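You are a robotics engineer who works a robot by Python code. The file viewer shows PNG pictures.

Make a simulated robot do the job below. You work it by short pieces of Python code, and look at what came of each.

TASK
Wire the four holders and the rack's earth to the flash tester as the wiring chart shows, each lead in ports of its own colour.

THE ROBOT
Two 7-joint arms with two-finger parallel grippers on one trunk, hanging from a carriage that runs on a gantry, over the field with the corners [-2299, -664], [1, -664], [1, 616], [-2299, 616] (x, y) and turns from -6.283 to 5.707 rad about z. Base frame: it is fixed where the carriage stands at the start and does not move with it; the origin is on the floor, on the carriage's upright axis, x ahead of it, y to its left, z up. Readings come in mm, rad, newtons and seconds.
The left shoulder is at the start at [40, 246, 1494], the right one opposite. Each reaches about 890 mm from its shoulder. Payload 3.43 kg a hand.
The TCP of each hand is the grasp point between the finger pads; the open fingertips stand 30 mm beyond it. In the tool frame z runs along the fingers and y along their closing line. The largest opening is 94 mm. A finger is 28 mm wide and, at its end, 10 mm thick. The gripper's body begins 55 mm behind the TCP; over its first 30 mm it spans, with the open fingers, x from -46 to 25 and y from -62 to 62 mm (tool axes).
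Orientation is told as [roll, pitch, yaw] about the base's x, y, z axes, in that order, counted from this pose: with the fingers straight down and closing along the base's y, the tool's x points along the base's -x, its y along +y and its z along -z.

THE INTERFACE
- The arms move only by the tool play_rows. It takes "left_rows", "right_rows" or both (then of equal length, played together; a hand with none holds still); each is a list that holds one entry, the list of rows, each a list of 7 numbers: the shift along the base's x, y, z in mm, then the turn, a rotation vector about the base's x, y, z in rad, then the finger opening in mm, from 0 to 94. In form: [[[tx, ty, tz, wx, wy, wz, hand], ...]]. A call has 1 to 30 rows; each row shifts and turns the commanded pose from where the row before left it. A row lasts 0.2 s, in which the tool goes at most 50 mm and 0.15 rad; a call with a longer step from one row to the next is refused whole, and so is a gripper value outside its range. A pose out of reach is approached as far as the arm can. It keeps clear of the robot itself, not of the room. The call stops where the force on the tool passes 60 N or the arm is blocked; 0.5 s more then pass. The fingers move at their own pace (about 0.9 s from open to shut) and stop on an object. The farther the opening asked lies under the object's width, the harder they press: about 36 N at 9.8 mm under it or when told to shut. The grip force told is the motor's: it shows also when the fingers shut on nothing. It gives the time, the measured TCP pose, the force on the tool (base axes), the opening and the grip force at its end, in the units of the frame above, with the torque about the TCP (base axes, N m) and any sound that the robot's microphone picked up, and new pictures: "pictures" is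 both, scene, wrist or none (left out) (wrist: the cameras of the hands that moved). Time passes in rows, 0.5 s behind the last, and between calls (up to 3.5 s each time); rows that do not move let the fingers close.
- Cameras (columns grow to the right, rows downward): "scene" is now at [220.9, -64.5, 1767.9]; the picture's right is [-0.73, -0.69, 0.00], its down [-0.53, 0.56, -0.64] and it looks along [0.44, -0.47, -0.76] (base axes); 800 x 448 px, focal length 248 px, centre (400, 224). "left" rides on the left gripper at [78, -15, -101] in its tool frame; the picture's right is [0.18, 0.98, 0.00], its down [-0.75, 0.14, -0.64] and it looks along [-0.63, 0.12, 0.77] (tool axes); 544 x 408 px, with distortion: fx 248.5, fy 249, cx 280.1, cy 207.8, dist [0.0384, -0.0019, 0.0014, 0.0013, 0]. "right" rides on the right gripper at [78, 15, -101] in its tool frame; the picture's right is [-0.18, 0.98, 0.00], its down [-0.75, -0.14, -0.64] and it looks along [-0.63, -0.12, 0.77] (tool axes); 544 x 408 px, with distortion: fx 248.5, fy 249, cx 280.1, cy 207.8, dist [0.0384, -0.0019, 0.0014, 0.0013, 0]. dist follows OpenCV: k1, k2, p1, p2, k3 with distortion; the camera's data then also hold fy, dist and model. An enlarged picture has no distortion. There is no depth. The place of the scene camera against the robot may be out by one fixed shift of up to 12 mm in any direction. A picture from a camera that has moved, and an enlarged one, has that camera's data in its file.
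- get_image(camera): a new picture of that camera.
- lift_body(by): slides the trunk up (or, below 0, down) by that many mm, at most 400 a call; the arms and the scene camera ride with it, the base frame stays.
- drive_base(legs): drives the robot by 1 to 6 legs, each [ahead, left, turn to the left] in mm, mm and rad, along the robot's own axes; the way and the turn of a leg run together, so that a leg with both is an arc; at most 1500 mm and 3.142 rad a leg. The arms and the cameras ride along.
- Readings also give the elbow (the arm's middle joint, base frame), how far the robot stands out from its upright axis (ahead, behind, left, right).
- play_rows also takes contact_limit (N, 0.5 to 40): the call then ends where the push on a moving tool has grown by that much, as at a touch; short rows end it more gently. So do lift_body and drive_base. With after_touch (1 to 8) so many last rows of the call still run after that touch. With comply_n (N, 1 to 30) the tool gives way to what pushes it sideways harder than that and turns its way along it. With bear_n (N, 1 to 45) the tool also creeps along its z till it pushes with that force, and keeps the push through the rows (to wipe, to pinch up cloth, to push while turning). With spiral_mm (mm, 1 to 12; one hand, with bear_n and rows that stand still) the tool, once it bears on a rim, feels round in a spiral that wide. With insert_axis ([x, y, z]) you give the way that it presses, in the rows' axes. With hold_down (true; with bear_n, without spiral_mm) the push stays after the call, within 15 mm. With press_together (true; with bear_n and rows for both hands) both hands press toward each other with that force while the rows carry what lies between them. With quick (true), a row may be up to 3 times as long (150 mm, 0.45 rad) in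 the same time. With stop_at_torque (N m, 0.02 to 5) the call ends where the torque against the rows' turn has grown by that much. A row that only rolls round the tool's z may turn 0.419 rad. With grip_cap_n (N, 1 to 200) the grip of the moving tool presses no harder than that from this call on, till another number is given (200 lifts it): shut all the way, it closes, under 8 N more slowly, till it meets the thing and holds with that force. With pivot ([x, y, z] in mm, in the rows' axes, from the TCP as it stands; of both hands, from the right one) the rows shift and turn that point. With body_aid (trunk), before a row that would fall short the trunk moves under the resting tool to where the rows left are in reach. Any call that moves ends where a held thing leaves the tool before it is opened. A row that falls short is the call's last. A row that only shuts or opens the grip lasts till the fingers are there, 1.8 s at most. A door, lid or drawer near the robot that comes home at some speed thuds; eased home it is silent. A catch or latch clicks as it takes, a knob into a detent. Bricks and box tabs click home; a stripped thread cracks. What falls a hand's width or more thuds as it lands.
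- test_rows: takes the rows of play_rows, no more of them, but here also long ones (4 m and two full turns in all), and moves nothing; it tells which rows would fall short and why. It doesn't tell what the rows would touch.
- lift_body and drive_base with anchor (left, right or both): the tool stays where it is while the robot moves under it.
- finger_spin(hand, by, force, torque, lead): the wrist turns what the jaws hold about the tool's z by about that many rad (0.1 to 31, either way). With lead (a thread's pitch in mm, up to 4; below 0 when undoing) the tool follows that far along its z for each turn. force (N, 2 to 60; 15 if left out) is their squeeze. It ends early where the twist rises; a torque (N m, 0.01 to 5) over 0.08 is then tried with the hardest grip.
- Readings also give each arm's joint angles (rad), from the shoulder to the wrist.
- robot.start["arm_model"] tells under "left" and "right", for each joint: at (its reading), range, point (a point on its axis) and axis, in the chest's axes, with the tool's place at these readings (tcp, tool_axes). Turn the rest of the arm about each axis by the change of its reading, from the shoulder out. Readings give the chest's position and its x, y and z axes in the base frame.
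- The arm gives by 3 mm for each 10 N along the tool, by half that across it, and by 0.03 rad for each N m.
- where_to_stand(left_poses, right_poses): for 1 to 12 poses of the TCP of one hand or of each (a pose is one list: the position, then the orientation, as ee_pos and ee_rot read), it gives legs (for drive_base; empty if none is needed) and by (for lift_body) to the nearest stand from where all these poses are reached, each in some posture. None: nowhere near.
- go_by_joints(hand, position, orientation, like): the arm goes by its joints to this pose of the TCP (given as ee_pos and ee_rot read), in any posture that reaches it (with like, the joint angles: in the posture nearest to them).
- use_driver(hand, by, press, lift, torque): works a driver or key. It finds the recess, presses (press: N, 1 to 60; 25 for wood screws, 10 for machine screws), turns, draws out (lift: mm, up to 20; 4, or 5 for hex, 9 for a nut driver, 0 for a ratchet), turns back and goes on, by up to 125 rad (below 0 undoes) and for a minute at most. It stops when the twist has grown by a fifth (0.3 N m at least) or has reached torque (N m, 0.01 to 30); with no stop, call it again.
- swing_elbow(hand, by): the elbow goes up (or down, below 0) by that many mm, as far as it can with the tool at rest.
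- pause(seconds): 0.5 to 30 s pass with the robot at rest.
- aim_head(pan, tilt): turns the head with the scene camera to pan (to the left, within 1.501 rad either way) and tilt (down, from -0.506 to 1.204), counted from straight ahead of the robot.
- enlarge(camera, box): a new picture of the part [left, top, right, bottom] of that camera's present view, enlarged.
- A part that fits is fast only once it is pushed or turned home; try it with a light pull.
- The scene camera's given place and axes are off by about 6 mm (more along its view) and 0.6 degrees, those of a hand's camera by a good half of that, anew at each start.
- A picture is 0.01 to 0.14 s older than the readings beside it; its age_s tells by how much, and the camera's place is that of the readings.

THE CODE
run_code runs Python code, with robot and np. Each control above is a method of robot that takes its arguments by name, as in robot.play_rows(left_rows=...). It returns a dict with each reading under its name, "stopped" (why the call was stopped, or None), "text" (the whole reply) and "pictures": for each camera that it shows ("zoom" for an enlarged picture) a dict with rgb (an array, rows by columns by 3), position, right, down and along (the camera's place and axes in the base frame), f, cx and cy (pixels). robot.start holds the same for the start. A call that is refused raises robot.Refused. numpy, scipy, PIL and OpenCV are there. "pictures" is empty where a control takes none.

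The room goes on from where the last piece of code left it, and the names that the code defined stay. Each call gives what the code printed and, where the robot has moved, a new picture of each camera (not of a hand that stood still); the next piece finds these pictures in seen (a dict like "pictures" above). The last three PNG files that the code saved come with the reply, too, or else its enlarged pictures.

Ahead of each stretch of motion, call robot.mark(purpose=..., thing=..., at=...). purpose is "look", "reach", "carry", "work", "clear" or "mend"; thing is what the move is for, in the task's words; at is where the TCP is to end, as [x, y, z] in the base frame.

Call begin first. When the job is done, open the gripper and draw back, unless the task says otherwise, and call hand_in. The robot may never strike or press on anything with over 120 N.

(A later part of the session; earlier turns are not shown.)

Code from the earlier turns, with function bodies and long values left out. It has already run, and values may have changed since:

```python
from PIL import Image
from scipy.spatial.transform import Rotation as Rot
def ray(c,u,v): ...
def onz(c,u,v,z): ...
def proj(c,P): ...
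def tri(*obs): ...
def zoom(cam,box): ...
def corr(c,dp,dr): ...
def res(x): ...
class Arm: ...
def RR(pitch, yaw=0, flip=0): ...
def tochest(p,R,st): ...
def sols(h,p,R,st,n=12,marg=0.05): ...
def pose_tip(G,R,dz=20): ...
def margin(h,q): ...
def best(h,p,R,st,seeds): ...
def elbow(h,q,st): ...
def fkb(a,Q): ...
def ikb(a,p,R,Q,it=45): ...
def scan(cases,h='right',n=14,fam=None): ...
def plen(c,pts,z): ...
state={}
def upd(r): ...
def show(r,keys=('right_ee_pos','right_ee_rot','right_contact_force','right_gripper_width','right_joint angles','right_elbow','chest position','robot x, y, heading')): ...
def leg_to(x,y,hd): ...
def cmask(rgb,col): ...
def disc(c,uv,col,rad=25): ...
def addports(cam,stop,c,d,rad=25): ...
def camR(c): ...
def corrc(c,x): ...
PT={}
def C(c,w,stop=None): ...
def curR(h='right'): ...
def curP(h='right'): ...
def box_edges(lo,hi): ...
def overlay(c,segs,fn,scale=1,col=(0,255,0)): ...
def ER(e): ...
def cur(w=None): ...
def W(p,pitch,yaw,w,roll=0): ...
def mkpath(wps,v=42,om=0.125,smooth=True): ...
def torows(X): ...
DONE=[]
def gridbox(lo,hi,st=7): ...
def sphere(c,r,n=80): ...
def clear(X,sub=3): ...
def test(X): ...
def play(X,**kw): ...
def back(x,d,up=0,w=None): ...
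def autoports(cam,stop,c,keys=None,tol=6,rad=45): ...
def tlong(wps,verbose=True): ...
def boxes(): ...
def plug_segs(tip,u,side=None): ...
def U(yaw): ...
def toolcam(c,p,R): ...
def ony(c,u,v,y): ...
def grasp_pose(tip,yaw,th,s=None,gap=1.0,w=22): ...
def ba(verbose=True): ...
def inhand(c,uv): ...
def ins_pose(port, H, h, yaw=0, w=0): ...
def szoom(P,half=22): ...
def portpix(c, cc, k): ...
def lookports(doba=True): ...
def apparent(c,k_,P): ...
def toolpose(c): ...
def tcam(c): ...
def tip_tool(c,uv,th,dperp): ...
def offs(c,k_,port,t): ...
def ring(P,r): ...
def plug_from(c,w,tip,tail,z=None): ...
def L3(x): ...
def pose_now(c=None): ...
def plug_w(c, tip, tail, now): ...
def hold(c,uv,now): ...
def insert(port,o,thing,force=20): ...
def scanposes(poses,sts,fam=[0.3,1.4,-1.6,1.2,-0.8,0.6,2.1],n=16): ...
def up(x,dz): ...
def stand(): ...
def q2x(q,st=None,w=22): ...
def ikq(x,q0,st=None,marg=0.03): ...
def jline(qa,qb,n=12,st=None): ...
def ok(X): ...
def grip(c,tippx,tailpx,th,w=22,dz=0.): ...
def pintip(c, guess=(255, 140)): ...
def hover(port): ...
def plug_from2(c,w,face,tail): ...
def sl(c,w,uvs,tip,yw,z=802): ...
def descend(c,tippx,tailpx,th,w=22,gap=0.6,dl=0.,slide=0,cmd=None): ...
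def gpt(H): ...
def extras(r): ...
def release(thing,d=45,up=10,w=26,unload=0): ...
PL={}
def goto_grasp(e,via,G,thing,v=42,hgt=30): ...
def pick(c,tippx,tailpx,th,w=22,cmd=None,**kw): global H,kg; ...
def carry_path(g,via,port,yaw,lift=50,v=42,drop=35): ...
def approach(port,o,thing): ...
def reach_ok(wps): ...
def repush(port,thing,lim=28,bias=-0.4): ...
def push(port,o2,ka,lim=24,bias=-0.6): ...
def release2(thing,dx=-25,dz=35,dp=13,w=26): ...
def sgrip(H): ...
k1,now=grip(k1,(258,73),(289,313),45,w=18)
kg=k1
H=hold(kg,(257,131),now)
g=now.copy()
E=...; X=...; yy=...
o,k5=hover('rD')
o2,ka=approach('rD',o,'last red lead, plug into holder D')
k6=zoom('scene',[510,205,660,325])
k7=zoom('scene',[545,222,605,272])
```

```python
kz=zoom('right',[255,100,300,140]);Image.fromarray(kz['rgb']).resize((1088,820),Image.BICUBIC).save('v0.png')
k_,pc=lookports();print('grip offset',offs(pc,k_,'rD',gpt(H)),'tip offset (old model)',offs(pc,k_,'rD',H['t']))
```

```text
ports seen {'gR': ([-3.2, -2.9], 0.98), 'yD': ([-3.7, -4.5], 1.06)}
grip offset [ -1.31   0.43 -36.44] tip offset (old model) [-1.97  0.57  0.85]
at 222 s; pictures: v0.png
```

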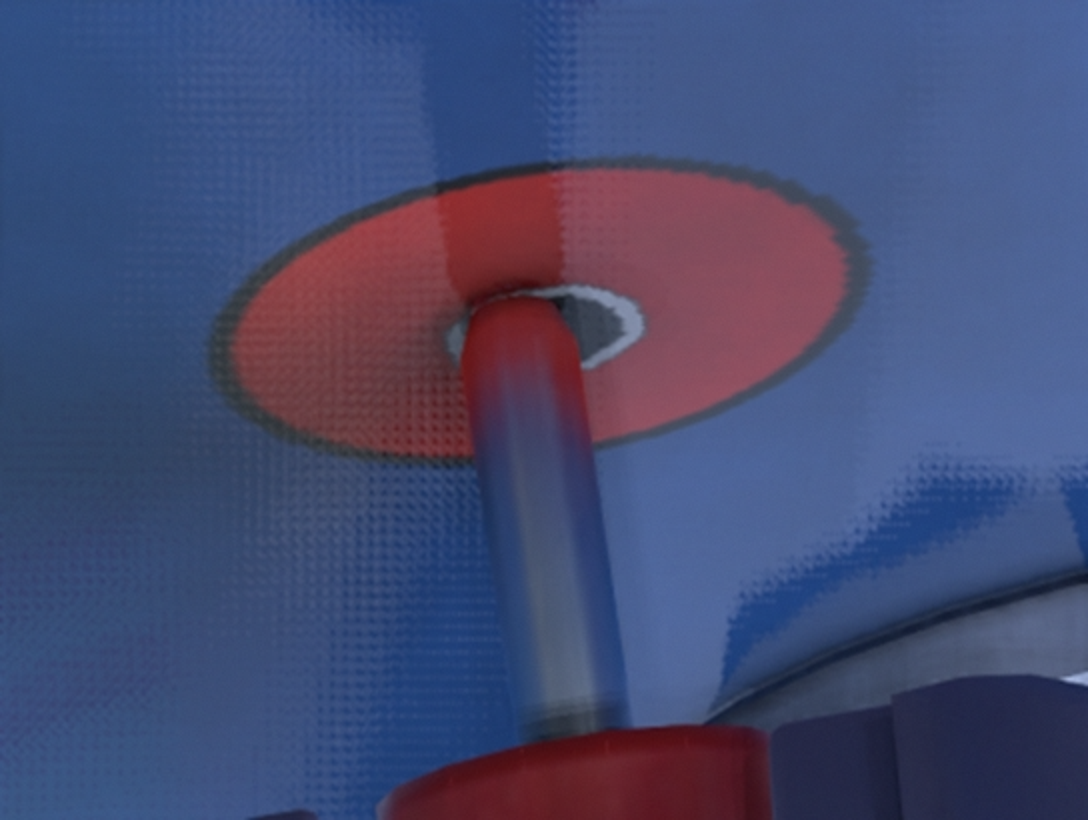

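```python
robot.mark(purpose='mend',thing='last red lead, plug into holder D',at=[594,-615,871])
d=1.3*U(-20)+0.8*U(70)
r=play([[d[0],d[1],1.2,0,0,0,0]])
ka=zoom('right',[255,100,300,140])
r=play([[0,0,0,0,0,0,0]]*3,bear_n=10,spiral_mm=3,insert_axis=[0,0,-1]);extras(r)
kb=zoom('right',[240,80,320,160]);Image.fromarray(np.hstack([ka['rgb'],kb['rgb']])).save('v0.png')
k_,pc=lookports();print('grip offset',offs(pc,k_,'rD',gpt(H)))
```

```text
stopped: None {'ee_pos': [595.3, -614.9, 882.7], 'ee_rot': [-0.004, -0.784, -0.345], 'contact_force': [0.6, -0.5, -0.2], 'gripper_width': 10.6, 'joint angles': [0.442, 1.834, -2.285, 2.086, 0.531, -1.019, 2.761], 'elbow': [547.2, -556.6, 1364.2], 'chest position': [-3.2, -376.1, 1312.4], 'robot x, y, heading': [-5.1, -374.4, 1.264]}
stopped: stopped in row 3 (right hand): it sank and bears again, or is held from two sides; the commanded pose is now the measured one {'ee_pos': [591.2, -614.9, 874.8], 'ee_rot': [0.043, -0.817, -0.399], 'contact_force': [1.4, 3.1, 2.8], 'gripper_width': 10.0, 'joint angles': [0.415, 1.758, -2.307, 2.059, 0.632, -1.082, 2.775], 'elbow': [555.4, -547.3, 1339.7], 'chest position': [-2.8, -375.7, 1312.4], 'robot x, y, heading': [-5.2, -374.4, 1.264]}
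['right_mean force: [-0.93, 0.81, 7.15]', 'the right tool went since the first touch: [-4.5, 0.3, -6.1]']
ports seen {'gR': ([1.7, 1.1], 0.9), 'yD': ([1.5, 1.8], 0.99)}
grip offset [  0.83   0.35 -27.56]
at 234 s; pictures: scene, right, v0.png
```

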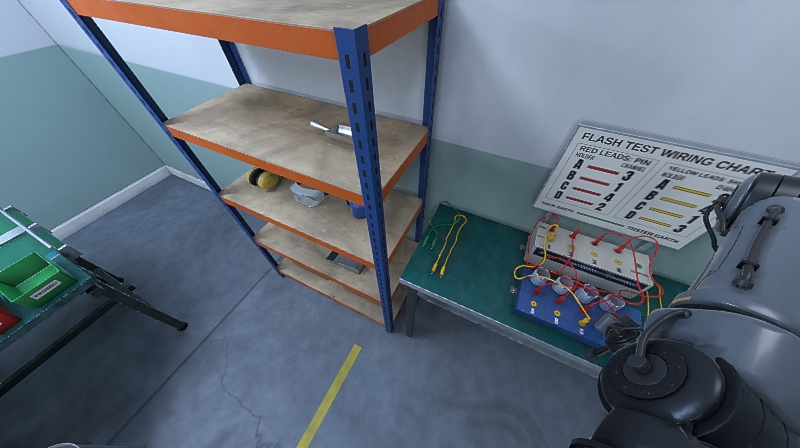

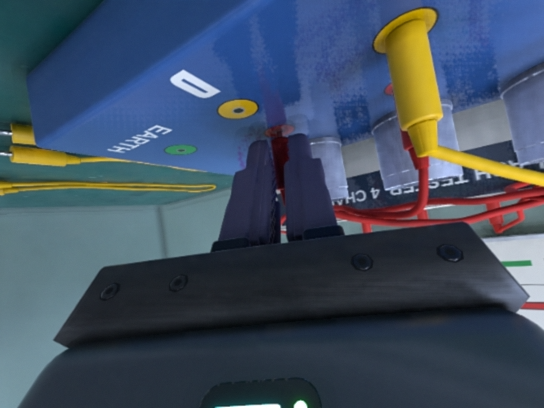

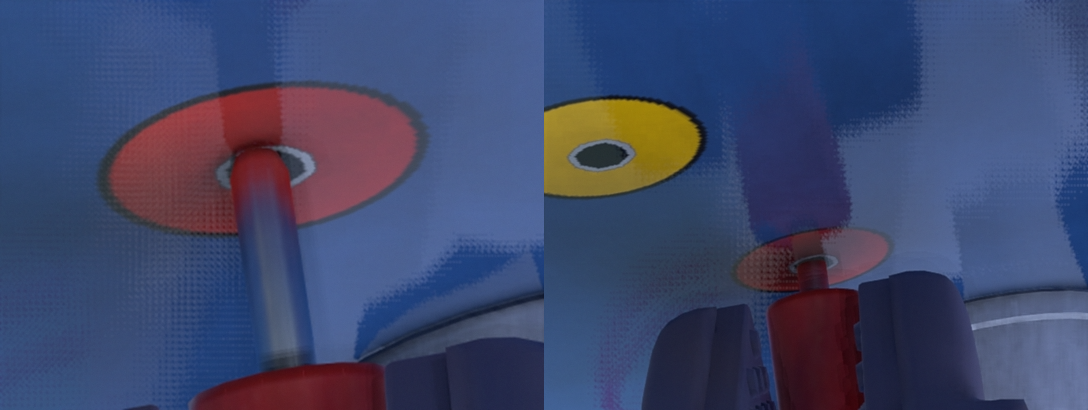

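```python
R=curR();Rt=ER([0,-0.765,-0.375]);w_=Rot.from_matrix(Rt@R.T).as_rotvec();o=offs(pc,k_,'rD',gpt(H))
rows=[[o[0]*.3,o[1]*.3,0,*(w_/2),0]]*2+[[0,0,-2,0,0,0,0]]*10
r=play(rows,pivot=[float(v) for v in R@gpt(H)],contact_limit=24);extras(r)
kb=zoom('right',[240,80,320,160]);p=pose_now(kb);print('grip - port',(p[:3]+ER(p[3:6])@gpt(H)-PT['rD']).round(1))
```

```text
stopped: stopped in row 10 (right hand): the force on the tool changed by as much as was asked; the commanded pose now lies on the row's line, as far along as the tool got {'ee_pos': [593.1, -613.5, 870.3], 'ee_rot': [0.002, -0.776, -0.38], 'contact_force': [3.3, 1.5, 2.9], 'gripper_width': 10.0, 'joint angles': [0.456, 1.803, -2.272, 2.065, 0.443, -1.031, 2.861], 'elbow': [551.1, -553.2, 1354.6], 'chest position': [-2.7, -375.8, 1312.3], 'robot x, y, heading': [-5.1, -374.4, 1.264]}
['heard: snap']
grip - port [-0.9  1.3 23.3]
at 237 s; pictures: scene, right, 549_zoom.png
```

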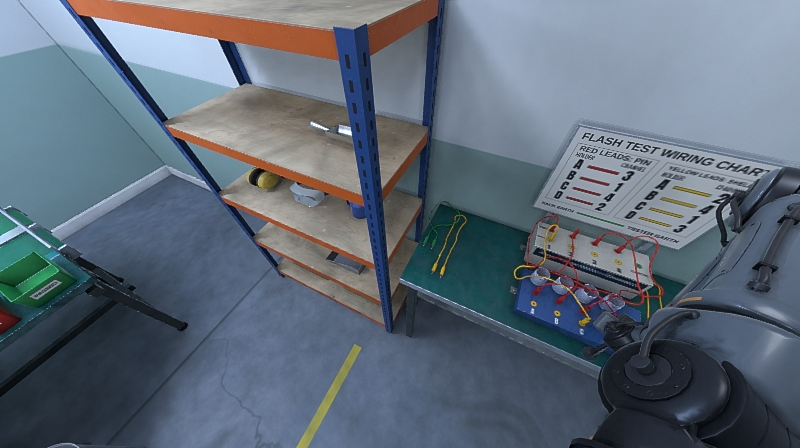

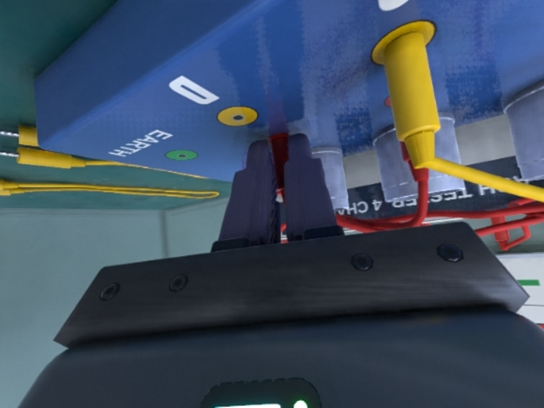

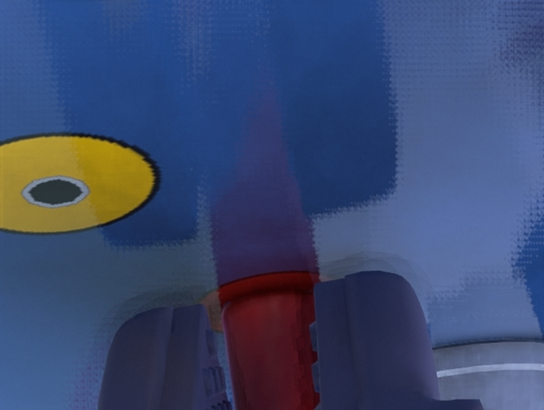

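```python
DONE.append('rD')
k7=zoom('scene',[415,195,485,285]);Image.fromarray(k7['rgb']).save('v1.png')
poses=dict(Gb=grasp_pose(*PL['Gb'],44),Gb40=grasp_pose(*PL['Gb'],40),Ga=grasp_pose(*PL['Ga'],44),Y2a=grasp_pose(*PL['Y2a'],45),Y2x=grasp_pose((560,-130),-25,45),P=grasp_pose((530,-290),10,44))
poses.update({k+'_%d'%yy:ins_pose(k,H,-13,yy) for k,yy in [('yA',0),('yA',-20),('y2',0),('y2',-15)]})
scanposes(poses,[(cy,z,hd) for cy in(-260,-190,-120) for z,hd in((1312,72),(1260,72),(1312,80),(1260,80))],n=14,fam=[0.3,1.3,-1.3,1.4,-0.4,0.,2.1])
```

```text
(-260, 1312, 72) Gb:-9.00[0.8, 0.6, -2.3, -0.2, -0.0, 1.9, 3.3] Gb40:-9.00[1.1, 0.8, -2.5, 0.3, 0.4, 1.6, 3.3] Ga:-9.00 Y2a:0.32 Y2x:0.19 P:0.27 yA_0:0.07 yA_-20:0.17 y2_0:0.58 y2_-15:0.40
(-260, 1260, 72) Gb:-9.00[0.9, 0.7, -2.4, -0.1, 0.1, 1.9, 3.3] Gb40:-0.17[1.2, 0.7, -2.6, 0.2, -0.4, 1.7, 3.2] Ga:-0.21 Y2a:0.23 Y2x:0.11 P:0.23 yA_0:0.01 yA_-20:0.14 y2_0:0.42 y2_-15:0.32
(-260, 1312, 80) Gb:-9.00[0.8, 0.9, -2.3, 0.1, -0.1, 1.7, 3.3] Gb40:-9.00[0.9, 0.9, -2.4, 0.2, -0.1, 1.6, 3.3] Ga:-9.00 Y2a:0.37 Y2x:0.23 P:0.54 yA_0:-0.07 yA_-20:0.06 y2_0:0.20 y2_-15:0.27
(-260, 1260, 80) Gb:-0.04[1.1, 0.9, -2.5, 0.3, -0.5, 1.8, 3.0] Gb40:-0.04[1.2, 0.9, -2.6, 0.4, -0.7, 1.6, 2.8] Ga:-0.04 Y2a:0.23 Y2x:0.15 P:0.54 yA_0:-0.24 yA_-20:0.17 y2_0:0.30 y2_-15:0.25
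(-190, 1312, 72) Gb:-9.00[-1.5, 2.1, 0.3, 0.9, -0.2, 1.4, 3.2] Gb40:-0.00[1.0, 0.8, -2.5, 0.3, -0.5, 1.6, 3.0] Ga:-0.19 Y2a:0.33 Y2x:0.25 P:0.36 yA_0:0.00 yA_-20:0.34 y2_0:0.30 y2_-15:0.34
(-190, 1260, 72) Gb:-0.13[1.2, 0.8, -2.7, 0.4, -0.7, 1.7, 2.8] Gb40:-0.11[1.3, 0.9, -2.7, 0.5, -0.8, 1.6, 2.7] Ga:-0.01 Y2a:0.19 Y2x:-0.04 P:0.55 yA_0:-0.11 yA_-20:0.23 y2_0:0.38 y2_-15:0.33
(-190, 1312, 80) Gb:0.01[0.9, 1.0, -2.4, 0.3, -0.4, 1.7, 3.0] Gb40:0.13[1.0, 1.0, -2.4, 0.4, -0.7, 1.5, 2.8] Ga:0.15 Y2a:0.42 Y2x:0.25 P:0.58 yA_0:-0.10 yA_-20:0.19 y2_0:0.09 y2_-15:0.14
(-190, 1260, 80) Gb:-0.07[1.2, 1.0, -2.6, 0.5, -0.8, 1.6, 2.6] Gb40:-0.03[1.3, 1.0, -2.6, 0.6, -1.0, 1.5, 2.5] Ga:-0.08 Y2a:0.38 Y2x:0.10 P:0.62 yA_0:-0.28 yA_-20:0.29 y2_0:0.11 y2_-15:0.24
(-120, 1312, 72) Gb:0.02[1.0, 0.9, -2.5, 0.3, -0.6, 1.7, 2.8] Gb40:0.03[1.1, 0.9, -2.5, 0.4, -0.8, 1.5, 2.6] Ga:0.01 Y2a:0.33 Y2x:0.35 P:0.49 yA_0:-0.03 yA_-20:0.32 y2_0:0.16 y2_-15:0.19
(-120, 1260, 72) Gb:-0.17[1.3, 0.9, -2.7, 0.6, -0.9, 1.6, 2.5] Gb40:-0.09[1.3, 1.0, -2.7, 0.6, -1.1, 1.5, 2.4] Ga:-0.18 Y2a:0.16 Y2x:0.12 P:0.68 yA_0:0.05 yA_-20:0.31 y2_0:0.17 y2_-15:0.30
(-120, 1312, 80) Gb:0.15[0.9, 1.1, -2.4, 0.4, -0.7, 1.6, 2.7] Gb40:0.19[1.0, 1.1, -2.4, 0.5, -0.9, 1.4, 2.5] Ga:0.17 Y2a:0.51 Y2x:-0.19 P:0.49 yA_0:0.01 yA_-20:0.19 y2_0:0.40 y2_-15:0.08
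(-120, 1260, 80) Gb:-0.07[1.2, 1.1, -2.6, 0.6, -1.0, 1.6, 2.4] Gb40:0.04[1.2, 1.2, -2.5, 0.6, -1.2, 1.4, 2.3] Ga:-0.06 Y2a:0.49 Y2x:0.21 P:0.65 yA_0:-0.27 yA_-20:0.14 y2_0:0.34 y2_-15:0.13
at 237 s; pictures: v1.png
```

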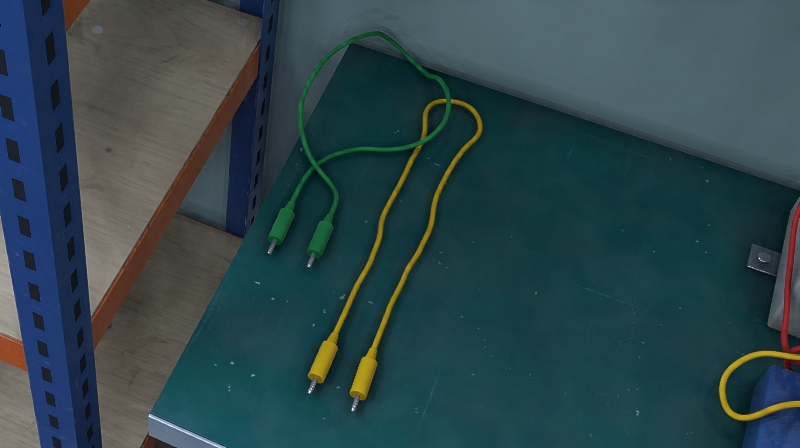

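```python
tip,yw=plug_from(k7,'s',(354,411),(374,349));plug_from(k7,'s',(310,393),(336,334))
G=grasp_pose(tip,yw,45);c0=pose_now();e=c0.copy();e[:3]+=-22*U(-21)+[0,0,40];e[4]+=np.radians(10)
for via in ([W((555,-540,985),-15,-10,24),W((585,-180,915),27,3,22)],[W((555,-500,985),0,0,24),W((585,-180,905),30,8,22)]):
    print(reach_ok([c0,e]+via+[back(G,0,30),G,up(G,40),W((580,-200,920),25,3,0)])[1][:130])
    for yy in(0,15):
        I=ins_pose('yA',H,7,yy)
        print('  ',yy,reach_ok([c0,e]+via+[back(G,0,30),G,up(G,40),W((575,-230,930),15,5,0),W((555,-380,945),-35,yy,0),up(I,25),up(I,-35)])[1][:130])
```

```text
tip [ 550.  -125.5  806.7] len 53.4 yaw 4.6
tip [549.6 -92.6 806.7] len 53.3 yaw 0.7
every row is in reach
   0 right hand would fall short: row 8, 9 (row 8: joint 5, 7 at its end (1 is at the shoulder); short by 83.0 mm and 0.489 rad; anothe
   15 every row is in reach
every row is in reach
   0 right hand would fall short: row 8, 9 (row 8: joint 5, 7 at its end (1 is at the shoulder); short by 83.0 mm and 0.489 rad; anothe
   15 every row is in reach
at 237 s; pictures: scene
```

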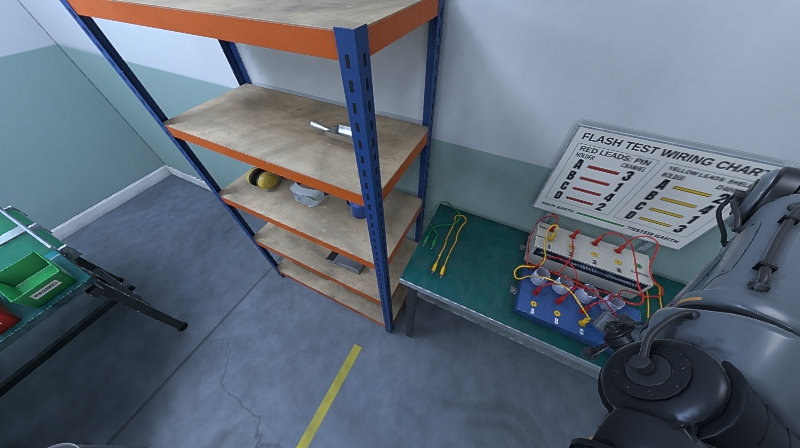

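```python
e=release2('last red lead, plug in holder D',-22,40,10)
X,k1,k5=goto_grasp(e,[W((555,-540,985),-15,-10,24),W((585,-180,915),27,3,22)],G,'second yellow lead, first plug')
```

```text
stopped: None {'ee_pos': [570.0, -608.2, 909.4], 'ee_rot': [-0.014, -0.584, -0.367], 'contact_force': [0.1, 0.0, -0.2], 'gripper_width': 26.1, 'joint angles': [0.424, 2.046, -2.166, 2.206, 0.271, -0.77, 2.847], 'elbow': [520.7, -572.5, 1424.2], 'chest position': [-3.4, -376.0, 1312.4], 'robot x, y, heading': [-5.1, -374.4, 1.264]}
rows 17 {('fing', 'plug_yC'): 18.0}
every row is in reach
stopped: None {'ee_pos': [595.9, -124.5, 859.9], 'ee_rot': [0.005, 0.797, 0.087], 'contact_force': [1.4, -0.5, 0.1], 'gripper_width': 22.3, 'joint angles': [1.222, 0.679, -2.505, 0.464, -1.068, 1.529, 2.595], 'elbow': [507.7, -232.6, 1200.3], 'chest position': [-3.4, -376.3, 1319.9], 'robot x, y, heading': [-5.1, -374.4, 1.264]}
  off [-2.4 -2.8 -2.1] [0.01 0.01 0.01]
at 244 s; pictures: scene, right, v0.png, v1.png, v2.png
```

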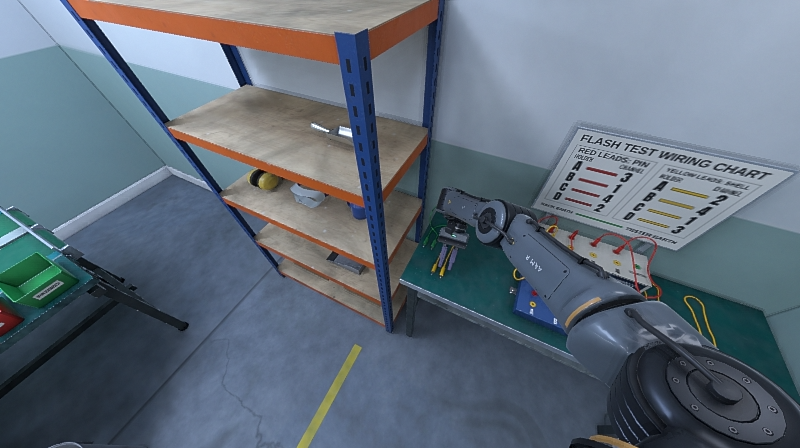

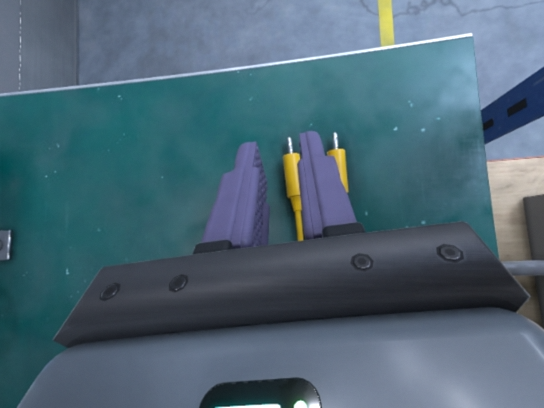

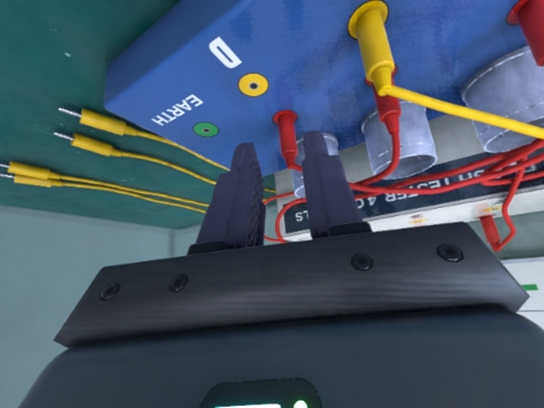

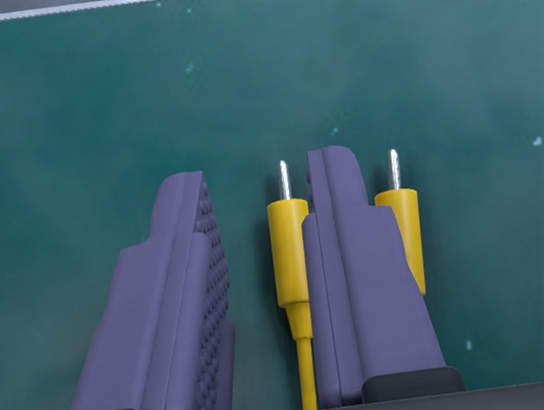

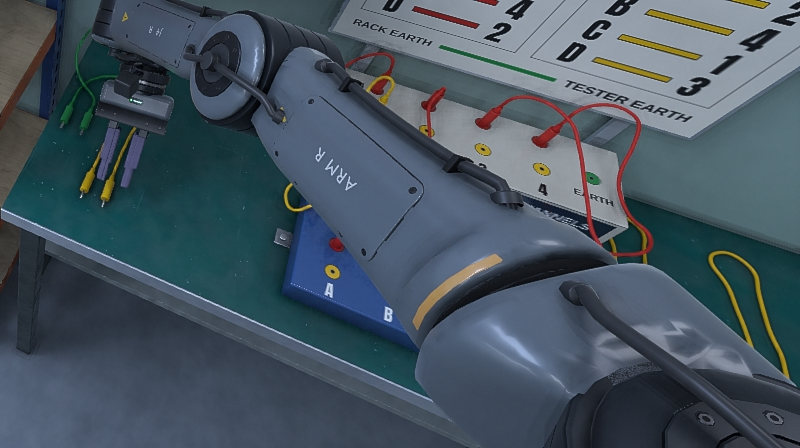

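```python
g=pick(k1,(282,161),(303,338),45,cmd=X[-1])
X,E=carry_path(g,[W((575,-230,930),15,8,0),W((555,-380,945),-35,15,0)],'yA',15,lift=40,v=40,drop=25)
```

```text
tip [ 550.  -124.   806.7] len 52.9 yaw 3.7
every row is in reach {('fing', 'bench'): 0.6}
stopped: None {'ee_pos': [599.1, -121.0, 831.2], 'ee_rot': [-0.002, 0.788, 0.068], 'contact_force': [0.1, 0.1, -0.8], 'gripper_width': 22.3, 'joint angles': [1.112, 0.635, -2.48, 0.337, -0.883, 1.566, 2.761], 'elbow': [495.5, -235.1, 1170.1], 'chest position': [-3.3, -376.2, 1319.9], 'robot x, y, heading': [-5.1, -374.4, 1.264]}
  off [ 0.7 -0.1 -0.4] [-0.  0.  0.]
left over [-1.1  1.2  0.6] force [0.1, 0.1, -0.8]
stopped: None {'ee_pos': [599.4, -120.0, 832.0], 'ee_rot': [-0.002, 0.788, 0.068], 'contact_force': [-0.7, -0.2, 0.2], 'gripper_width': 10.3, 'joint angles': [1.112, 0.634, -2.48, 0.337, -0.883, 1.566, 2.765], 'elbow': [492.3, -234.9, 1172.8], 'chest position': [-3.3, -376.3, 1319.9], 'robot x, y, heading': [-5.1, -374.4, 1.264]}
t [17.2  0.6 52.9] s 24.5 th 45.1
end {('fing', 'rack'): 4.8}
test: every row is in reach
rows 19 clear {('fing', 'bench'): 0.9}
at 246 s; pictures: scene, right, v1.png, v2.png
```

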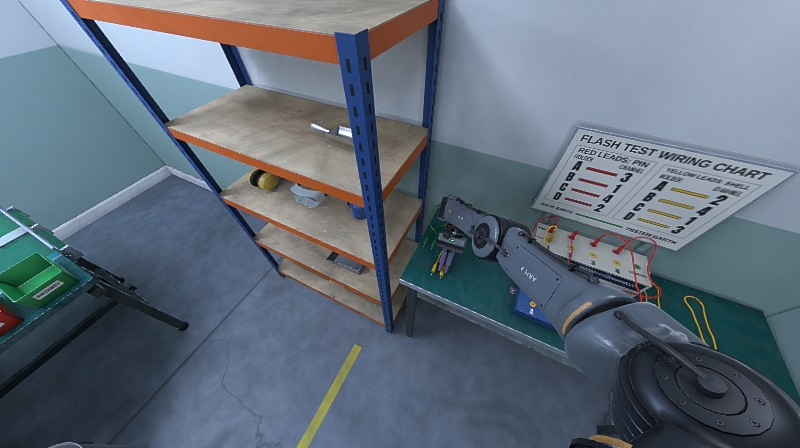

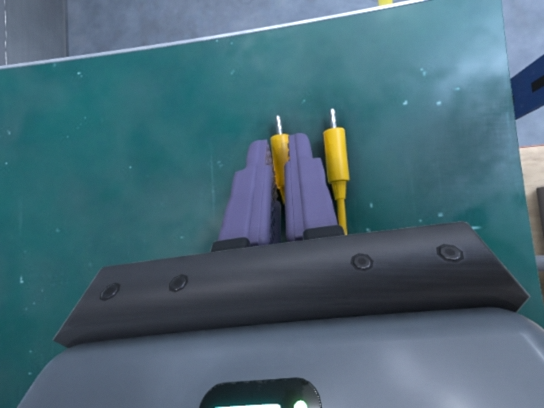

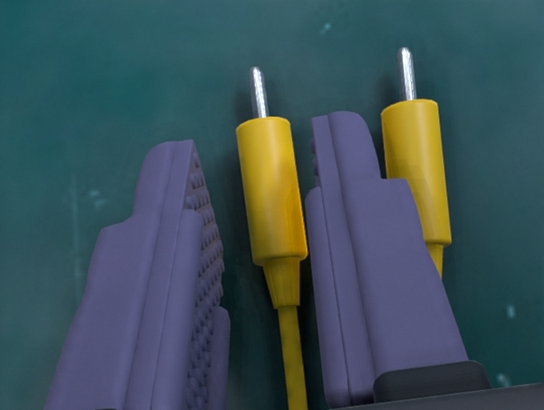

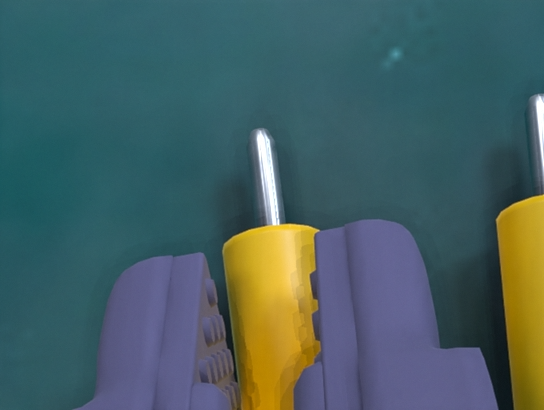

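```python
robot.mark(purpose='carry',thing='second yellow lead, plug for holder A',at=L3(E))
SB=[410,190,650,370]
r=play(X);o,k5=hover('yA')
```

```text
stopped: None {'ee_pos': [550.5, -427.1, 891.6], 'ee_rot': [0.002, -0.776, 0.259], 'contact_force': [0.0, 0.4, 0.0], 'gripper_width': 10.3, 'joint angles': [0.806, 1.627, -2.581, 2.238, 1.276, -0.969, 1.607], 'elbow': [561.1, -535.8, 1304.1], 'chest position': [-5.1, -376.0, 1320.8], 'robot x, y, heading': [-5.1, -374.4, 1.264]}
  off [-2.1 -0.6 -0.6] [ 0.    0.01 -0.  ]
ports seen {'yA': ([1.3, -3.4], 1.02), 'yB': ([2.7, -3.4], 1.03)}
[-0.42  0.9  -0.29 -0.37 -0.28 -0.06] offset [ 1.5   0.72 -6.57] tip px [260.11 178.92]
at 250 s; pictures: scene, right, v0.png, v1.png
```

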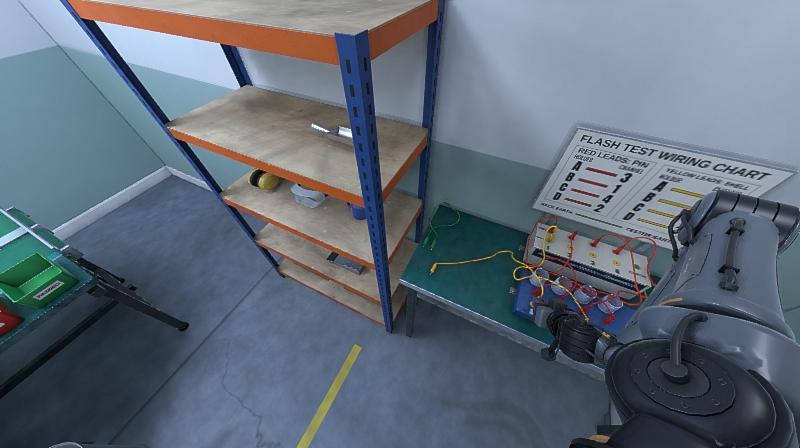

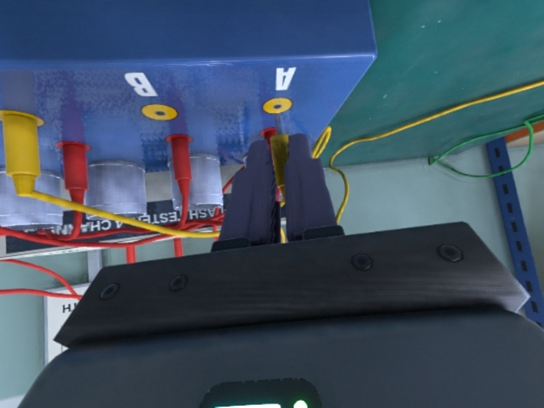

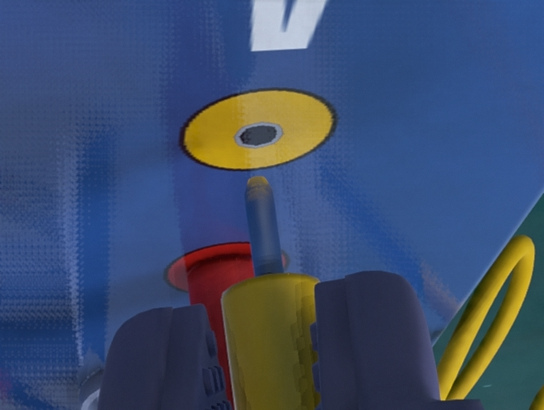

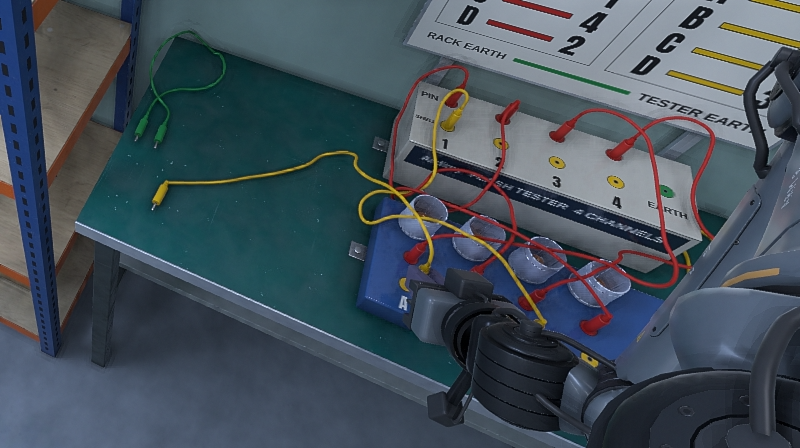

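```python
def retip(uv):
    c=zoom('right',[240,80,320,160]);oo,d=ray(C(tcam(c),'r'),*uv);gp=H.setdefault('gp',gpt(H));L=37.3
    b=(oo-gp)@d;disc_=b*b-((oo-gp)@(oo-gp)-L*L);cands=[oo+d*(-b+sg*np.sqrt(max(disc_,0))) for sg in(1,-1)]
    t=min(cands,key=lambda x:np.linalg.norm(x-H['t']));dt=np.clip(t-H['t'],-2,2);print('tip moved',dt.round(1));H['t']=H['t']+0.7*dt;return curR()@(0.7*dt)
def gpt(H): return H['gp'] if 'gp' in H else H['t']+37.3*(RR(H['th']).T@[1,0,0])
def approach(port,o,thing):
    e=curP()+o-[0,0,13.7];robot.mark(purpose='work',thing=thing,at=L3(e))
    dz=o[2]+1.5;n=max(1,int(np.ceil(-dz/6)));k=0.7
    r=play([[k*o[0]/n,k*o[1]/n,dz/n,0,0,0,0]]*n)
    k_,pc=lookports();o2=offs(pc,k_,port,H['t']);print('offset now',o2.round(1));o2[:2]*=0.5*(np.abs(o2[:2])>0.6);return o2,zoom('right',[240,80,320,160])
o=o-retip((258,177))
o2,ka=approach('yA',o,'second yellow lead, plug into holder A')
if np.linalg.norm(o2[:2])<0.7: r=push('yA',o2,ka)
else: Image.fromarray(ka['rgb']).save('v0.png')
k7=zoom('scene',[415,235,475,285]);Image.fromarray(k7['rgb']).save('v2.png')
```

```text
tip moved [ 0.4 -0.2 -0.4]
stopped: None {'ee_pos': [552.1, -425.6, 886.2], 'ee_rot': [0.003, -0.775, 0.263], 'contact_force': [-0.8, 0.3, -1.3], 'gripper_width': 10.3, 'joint angles': [0.805, 1.614, -2.578, 2.218, 1.258, -0.974, 1.634], 'elbow': [559.5, -531.5, 1297.4], 'chest position': [-5.1, -375.8, 1320.8], 'robot x, y, heading': [-5.1, -374.4, 1.264]}
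ports seen {'yA': ([2.6, -0.6], 1.02), 'yB': ([2.7, -0.3], 1.03)}
offset now [ 0.9  0.1 -1.7]
stopped: stopped in row 9 (right hand): the force on the tool changed by as much as was asked; the commanded pose now lies on the row's line, as far along as the tool got {'ee_pos': [552.5, -426.0, 871.5], 'ee_rot': [0.015, -0.78, 0.259], 'contact_force': [-2.2, 2.1, -0.2], 'gripper_width': 10.3, 'joint angles': [0.775, 1.562, -2.578, 2.18, 1.295, -0.977, 1.655], 'elbow': [565.8, -520.1, 1283.8], 'chest position': [-4.8, -376.8, 1316.4], 'robot x, y, heading': [-5.1, -374.4, 1.264]}
['heard: snap']
tip - port [ -0.8   0.6 -12.8]
at 254 s; pictures: scene, right, v0.png, v2.png
```

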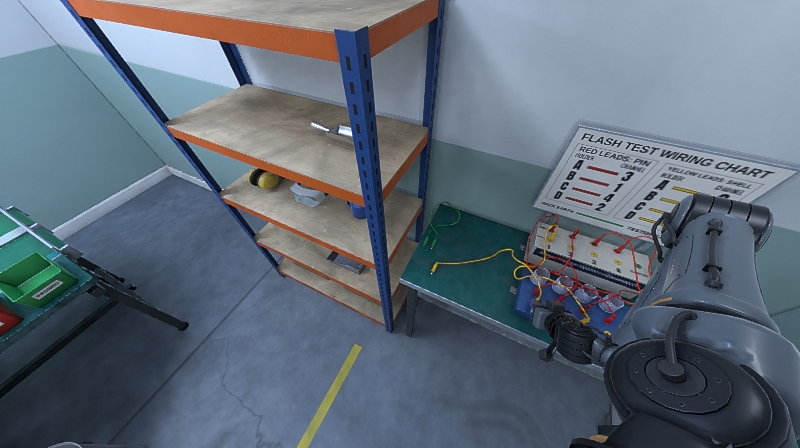

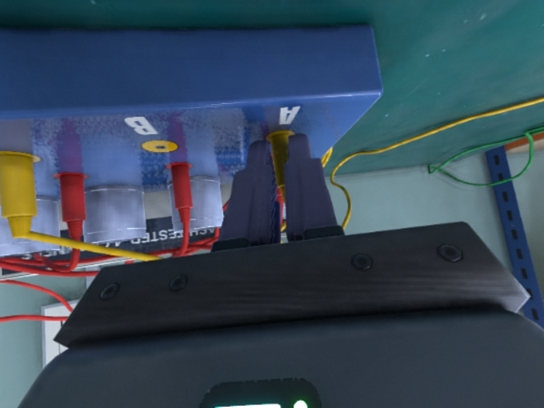

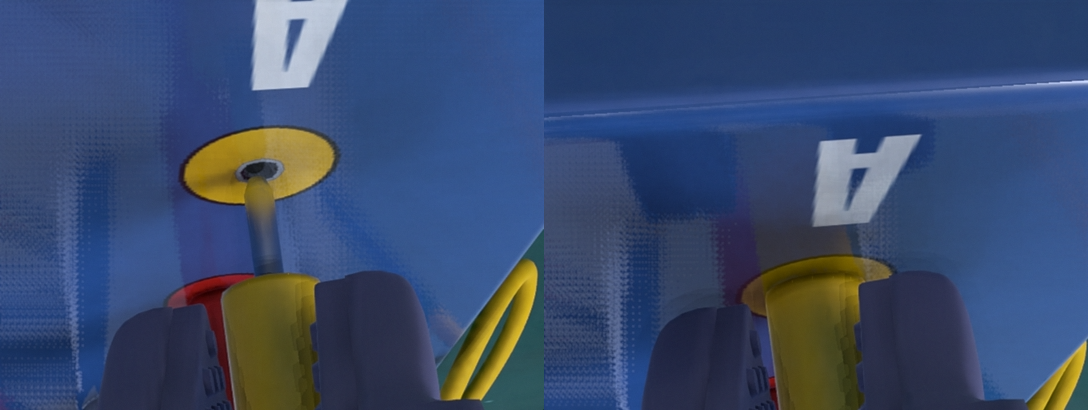

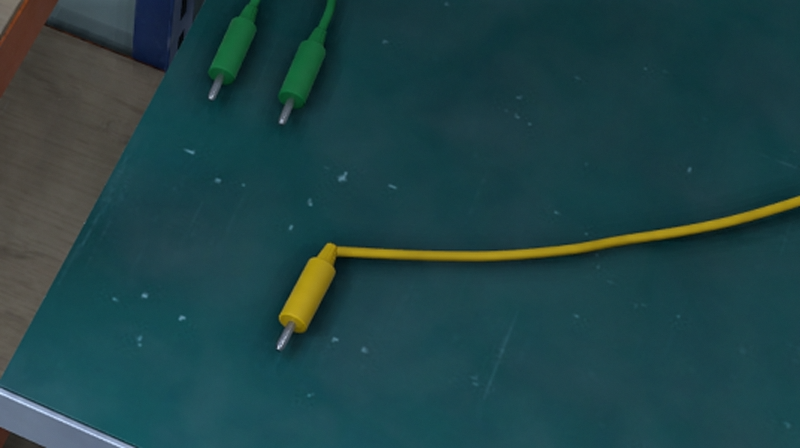

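```python
import inspect
s=robot.get_image(camera='scene')['pictures']['scene'];Image.fromarray(s['rgb']).save('v0.png')
print({k:state[k] for k in state if k not in('text','pictures')})
for p in ['r1','y2','gT','gR','yA']: print(p,proj(C(s,'s'),PT[p]))
print(proj(C(s,'s'),np.array([550,-92,807])),proj(C(s,'s'),np.array([650,-20,807])),proj(C(s,'s'),np.array([540,-945,807])))
```

```text
{'stopped': "stopped in row 9 (right hand): the force on the tool changed by as much as was asked; the commanded pose now lies on the row's line, as far along as the tool got", 'clock': 253.5, 'left_ee_pos': [-204.9, 136.8, 941.1], 'left_ee_rot': [0.002, 0.0, 1.267], 'left_contact_force': [0.0, 0.0, 0.0], 'left_wrist_torque': [-0.01, -0.02, 0.01], 'left_gripper_width': 94.0, 'left_gripper_force': 0.1, 'left_joint angles': [1.218, 1.077, -1.456, 1.841, -1.424, -0.211, 2.311], 'left_elbow': [-443.6, -11.9, 1254.6], 'right_ee_pos': [552.5, -426.0, 871.5], 'right_ee_rot': [0.015, -0.78, 0.259], 'right_contact_force': [-2.2, 2.1, -0.2], 'right_wrist_torque': [0.09, 0.0, 0.07], 'right_gripper_width': 10.3, 'right_gripper_force': 35.7, 'right_joint angles': [0.775, 1.562, -2.578, 2.18, 1.295, -0.977, 1.655], 'right_elbow': [565.8, -520.1, 1283.8], 'trunk travel left (down, up)': [-470.0, 311.0], 'robot x, y, heading': [-5.1, -374.4, 1.264], 'stands out': [500.0, 94.0, 603.0, 654.0], 'chest position': [-4.8, -376.8, 1316.4], 'chest axes': [[0.3009, 0.9536, 0.0003], [-0.9536, 0.3009, 0.0005], [0.0003, -0.0005, 1.0]], 'head pan, tilt': [-0.813, 0.871], 'arm_model': {'left': {'at': [1.22138, 1.07704, -1.46328, 1.83923, -1.41843, -0.21066, 2.30837], 'range': [[-1.15192, 2.96706], [-0.40143, 2.56563], [-2.56563, 2.56563], [0.03491, 2.51327], [-1.46608, 1.46608], [-2.00713, 2.00713], [-3.00197, 3.00197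]], 'point': [[40.0, 173.2, 0.0], [40.0, 246.2, 0.0], [85.3, 335.7, -16.5], [217.7, 529.8, -61.2], [439.4, 357.8, -109.8], [428.4, 345.7, -186.2], [428.4, 345.7, -241.2]], 'axis': [[0.0, -1.0, 0.0], [0.3423, 0.0, 0.9396], [-0.4453, -0.8806, 0.1622], [-0.2515, -0.0509, -0.9665], [-0.6572, -0.7241, 0.2091], [-0.7405, 0.6721, 0.0002], [0.0002, 0.0, 1.0]], 'slides': [False, False, False, False, False, False, False], 'tcp': [428.4, 345.7, -376.2], 'tool_axes': [[-1.0, -0.0005, 0.0002], [-0.0005, 1.0, 0.0], [-0.0002, 0.0, -1.0]]}, 'right': {'at': [-0.47752, 1.75877, 0.16284, 2.18602, -1.21231, -0.04451, 2.23838], 'range': [[-1.15192, 2.96706], [-0.40143, 2.56563], [-2.56563, 2.56563], [0.03491, 2.51327], [-1.46608, 1.46608], [-2.00713, 2.00713], [-3.00197, 3.00197]], 'point': [[40.0, -173.2, 0.0], [40.0, -246.2, 0.0], [48.7, -346.0, 16.9], [98.8, -578.1, 46.5], [323.6, -435.1, -54.1], [321.4, -432.4, -132.2], [321.4, -432.4, -187.2]], 'axis': [[0.0, -1.0, 0.0], [-0.8882, 0.0, 0.4596], [0.0859, -0.9824, 0.1659], [0.3015, 0.1844, 0.9355], [0.6182, -0.7848, -0.0445], [0.7856, 0.6188, 0.0], [0.0, 0.0, -1.0]], 'slides': [False, False, False, False, False, False, False], 'tcp': [321.4, -432.4, -322.2], 'tool_axes': [[-1.0, 0.0004, 0.0], [0.0004, 1.0, 0.0], [0.0, 0.0, -1.0]]}}, 'cut short': 'leg 1', "right joints allow a turn about the tool's z of": [1.222, -4.538], 'stopped in row 3 (right hand)': 'it sank and bears again, or is held from two sides; the commanded pose is now the measured one', 'left_mean force': [0.08, -0.04, -0.01], 'right_mean force': [-0.93, 0.81, 7.15], 'the right tool went since the first touch': [-4.5, 0.3, -6.1], 'heard': 'snap', 'stopped in row 12 (right hand)': "the force on the tool changed by as much as was asked; the commanded pose now lies on the row's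 line, as far along as the tool got", 'stopped in row 11 (right hand)': "the force on the tool changed by as much as was asked; the commanded pose now lies on the row's line, as far along as the tool got", 'stopped in row 6 (right hand)': "the force on the tool changed by as much as was asked; the commanded pose now lies on the row's line, as far along as the tool got", 'stopped in row 10 (right hand)': "the force on the tool changed by as much as was asked; the commanded pose now lies on the row's line, as far along as the tool got", 'stopped in row 9 (right hand)': "the force on the tool changed by as much as was asked; the commanded pose now lies on the row's line, as far along as the tool got"}
r1 [551.11 230.21]
y2 [571.44 246.79]
gT [637.96 265.8 ]
gR [629.52 337.71]
yA [533.44 303.49]
[432.02 273.82] [424.14 245.54] [745.45 409.35]
at 254 s; pictures: v0.png
```

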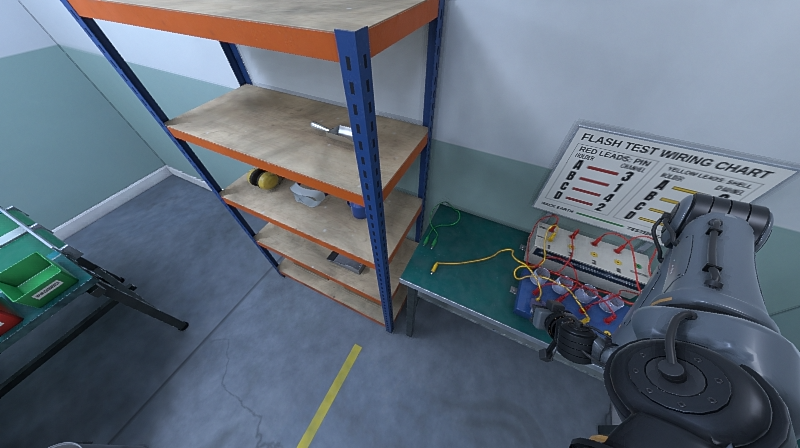

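```python
k7=zoom('scene',[400,190,520,280]);Image.fromarray(k7['rgb']).save('v0.png')
k8=zoom('scene',[490,200,670,350]);Image.fromarray(k8['rgb']).save('v1.png')
k9=robot.get_image(camera='right')['pictures']['right'];Image.fromarray(k9['rgb']).save('v2.png');print(k7['rgb'].shape,k8['rgb'].shape)
```

```text
(448, 800, 3) (448, 800, 3)
at 254 s; pictures: v0.png, v1.png, v2.png
```

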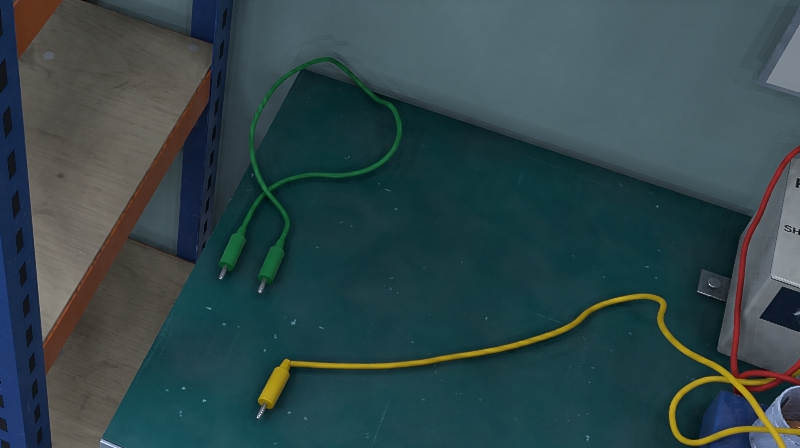

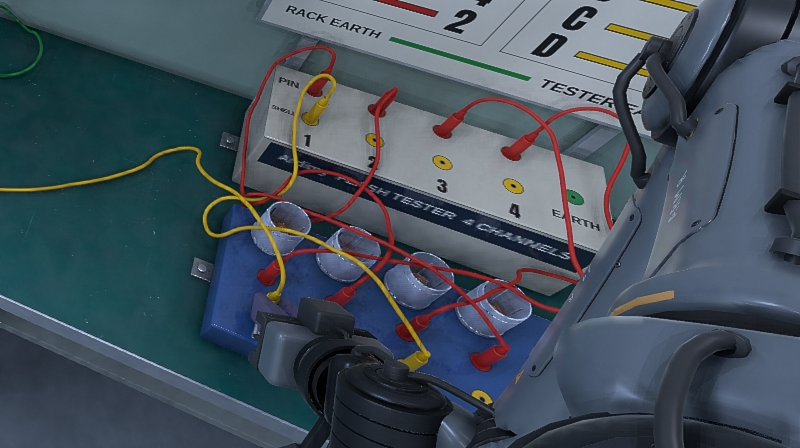

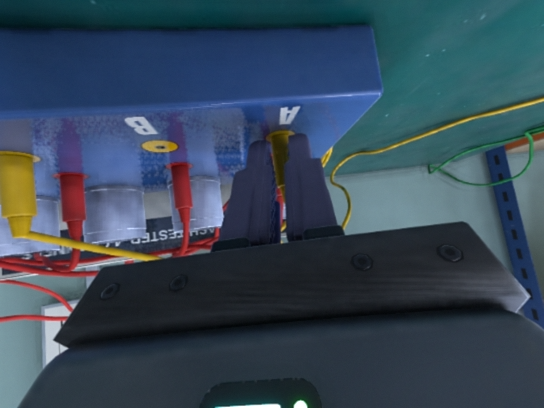

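```python
tipY,yawY=plug_from(k7,'s',(259,417),(286,362))
tGa,yGa=plug_from(k7,'s',(260,292),(279,243));tGb,yGb=plug_from(k7,'s',(221,278),(241,230))
Hs=dict(H)
poses={'Y2b':grasp_pose(tipY,yawY,45),'y2':ins_pose('y2',H,-13.7,0),'Y2bup':up(grasp_pose(tipY,yawY,45),60),'y2up':ins_pose('y2',H,50,0),'y2_-10':ins_pose('y2',H,-13.7,-10),'y2_15':ins_pose('y2',H,-13.7,15),'Ga':grasp_pose(tGa,yGa,45),'Gb':grasp_pose(tGb,yGb,45)}
scanposes(poses,[(-376,1317,72),(-300,1317,72),(-240,1317,72),(-180,1317,72),(-180,1317,80),(-120,1317,72),(-120,1317,80),(-120,1290,80),(-60,1317,80)])
```

```text
tip [549.8 -90.8 806.7] len 50.7 yaw -1.4
tip [649.7 -52.1 806.7] len 50.0 yaw 4.2
tip [648.7 -20.2 806.7] len 49.9 yaw 4.1
(-376, 1317, 72) Y2b:0.08[0.8, 0.5, 1.1, 0.2, -0.8, -1.9, 1.3] y2:0.53[0.9, 2.0, -2.0, 1.9, -0.0, -0.6, 2.5] Y2bup:0.18 y2up:0.40 y2_-10:0.47 y2_15:0.60 Ga:-9.00 Gb:-9.00
(-300, 1317, 72) Y2b:0.36[1.2, 0.9, -2.2, 0.7, -1.1, 1.2, 2.6] y2:0.58[-0.6, 0.2, 1.4, 1.7, -0.7, -0.8, 1.0] Y2bup:0.25 y2up:0.46 y2_-10:0.56 y2_15:0.56 Ga:-9.00 Gb:-9.00
(-240, 1317, 72) Y2b:0.34[1.1, 1.1, -2.1, 0.9, -1.1, 1.1, 2.6] y2:0.40[0.5, 2.0, -2.2, 1.7, 0.4, -0.4, 2.6] Y2bup:0.23 y2up:0.41 y2_-10:0.57 y2_15:0.45 Ga:-9.00 Gb:-9.00
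(-180, 1317, 72) Y2b:0.34[1.1, 1.2, -2.0, 1.0, -1.1, 1.0, 2.5] y2:0.53[-0.6, 0.3, 1.6, 1.5, -0.9, -0.6, 0.8] Y2bup:0.20 y2up:0.41 y2_-10:0.27 y2_15:0.26 Ga:-9.00 Gb:-9.00
(-180, 1317, 80) Y2b:0.43[0.7, 1.4, -1.7, 1.1, -1.0, 1.0, 2.6] y2:0.08[1.3, 2.5, -2.5, 1.5, 0.2, -0.1, 2.1] Y2bup:0.28 y2up:0.12 y2_-10:0.10 y2_15:0.06 Ga:0.11 Gb:-0.17
(-120, 1317, 72) Y2b:0.36[1.0, 1.3, -2.0, 1.1, -1.1, 1.0, 2.5] y2:0.15[1.4, 2.4, -2.4, 1.4, 0.1, -0.0, 2.0] Y2bup:0.17 y2up:0.21 y2_-10:0.17 y2_15:0.09 Ga:0.02 Gb:0.02
(-120, 1317, 80) Y2b:0.47[0.3, 1.5, -1.4, 1.1, -1.0, 1.0, 2.5] y2:0.00[1.4, 2.6, -2.5, 1.3, 0.1, 0.0, 2.0] Y2bup:0.44 y2up:0.05 y2_-10:0.05 y2_15:0.27 Ga:0.17 Gb:0.16
(-120, 1290, 80) Y2b:0.47[-0.1, 1.6, -0.9, 1.2, -1.0, 1.0, 2.5] y2:0.02[1.3, 2.5, -2.5, 1.4, 0.2, 0.0, 2.1] Y2bup:0.43 y2up:0.06 y2_-10:0.07 y2_15:-0.03 Ga:0.04 Gb:0.03
(-60, 1317, 80) Y2b:0.48[-0.5, 1.5, -0.7, 1.2, -0.8, 1.0, 2.5] y2:-0.05[1.5, 2.6, -2.4, 1.1, 0.1, 0.2, 1.9] Y2bup:0.48 y2up:-0.03 y2_-10:-0.02 y2_15:-0.06 Ga:0.23 Gb:0.19
at 254 s; pictures: none, as the robot has not moved
```

```python
e=release2('yellow lead of holder A',dx=-26,dz=38,dp=12);DONE.append('yA')
print(state['right_joint angles'],e.round(2))
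k=zoom('scene',[490,200,670,350]);Image.fromarray(k['rgb']).save('v1.png')
```

```text
stopped: None {'ee_pos': [528.3, -434.8, 911.6], 'ee_rot': [0.002, -0.568, 0.263], 'contact_force': [0.2, -0.4, 0.5], 'gripper_width': 26.3, 'joint angles': [0.579, 1.95, -2.155, 2.402, 0.572, -0.855, 1.988], 'elbow': [531.4, -576.2, 1390.0], 'chest position': [-4.6, -376.2, 1314.1], 'robot x, y, heading': [-5.1, -374.4, 1.264]}
[0.579, 1.95, -2.155, 2.402, 0.572, -0.855, 1.988] [ 527.91 -433.79  910.86    0.01   -0.57    0.26   26.  ]
at 256 s; pictures: scene, right, v0.png, v1.png
```

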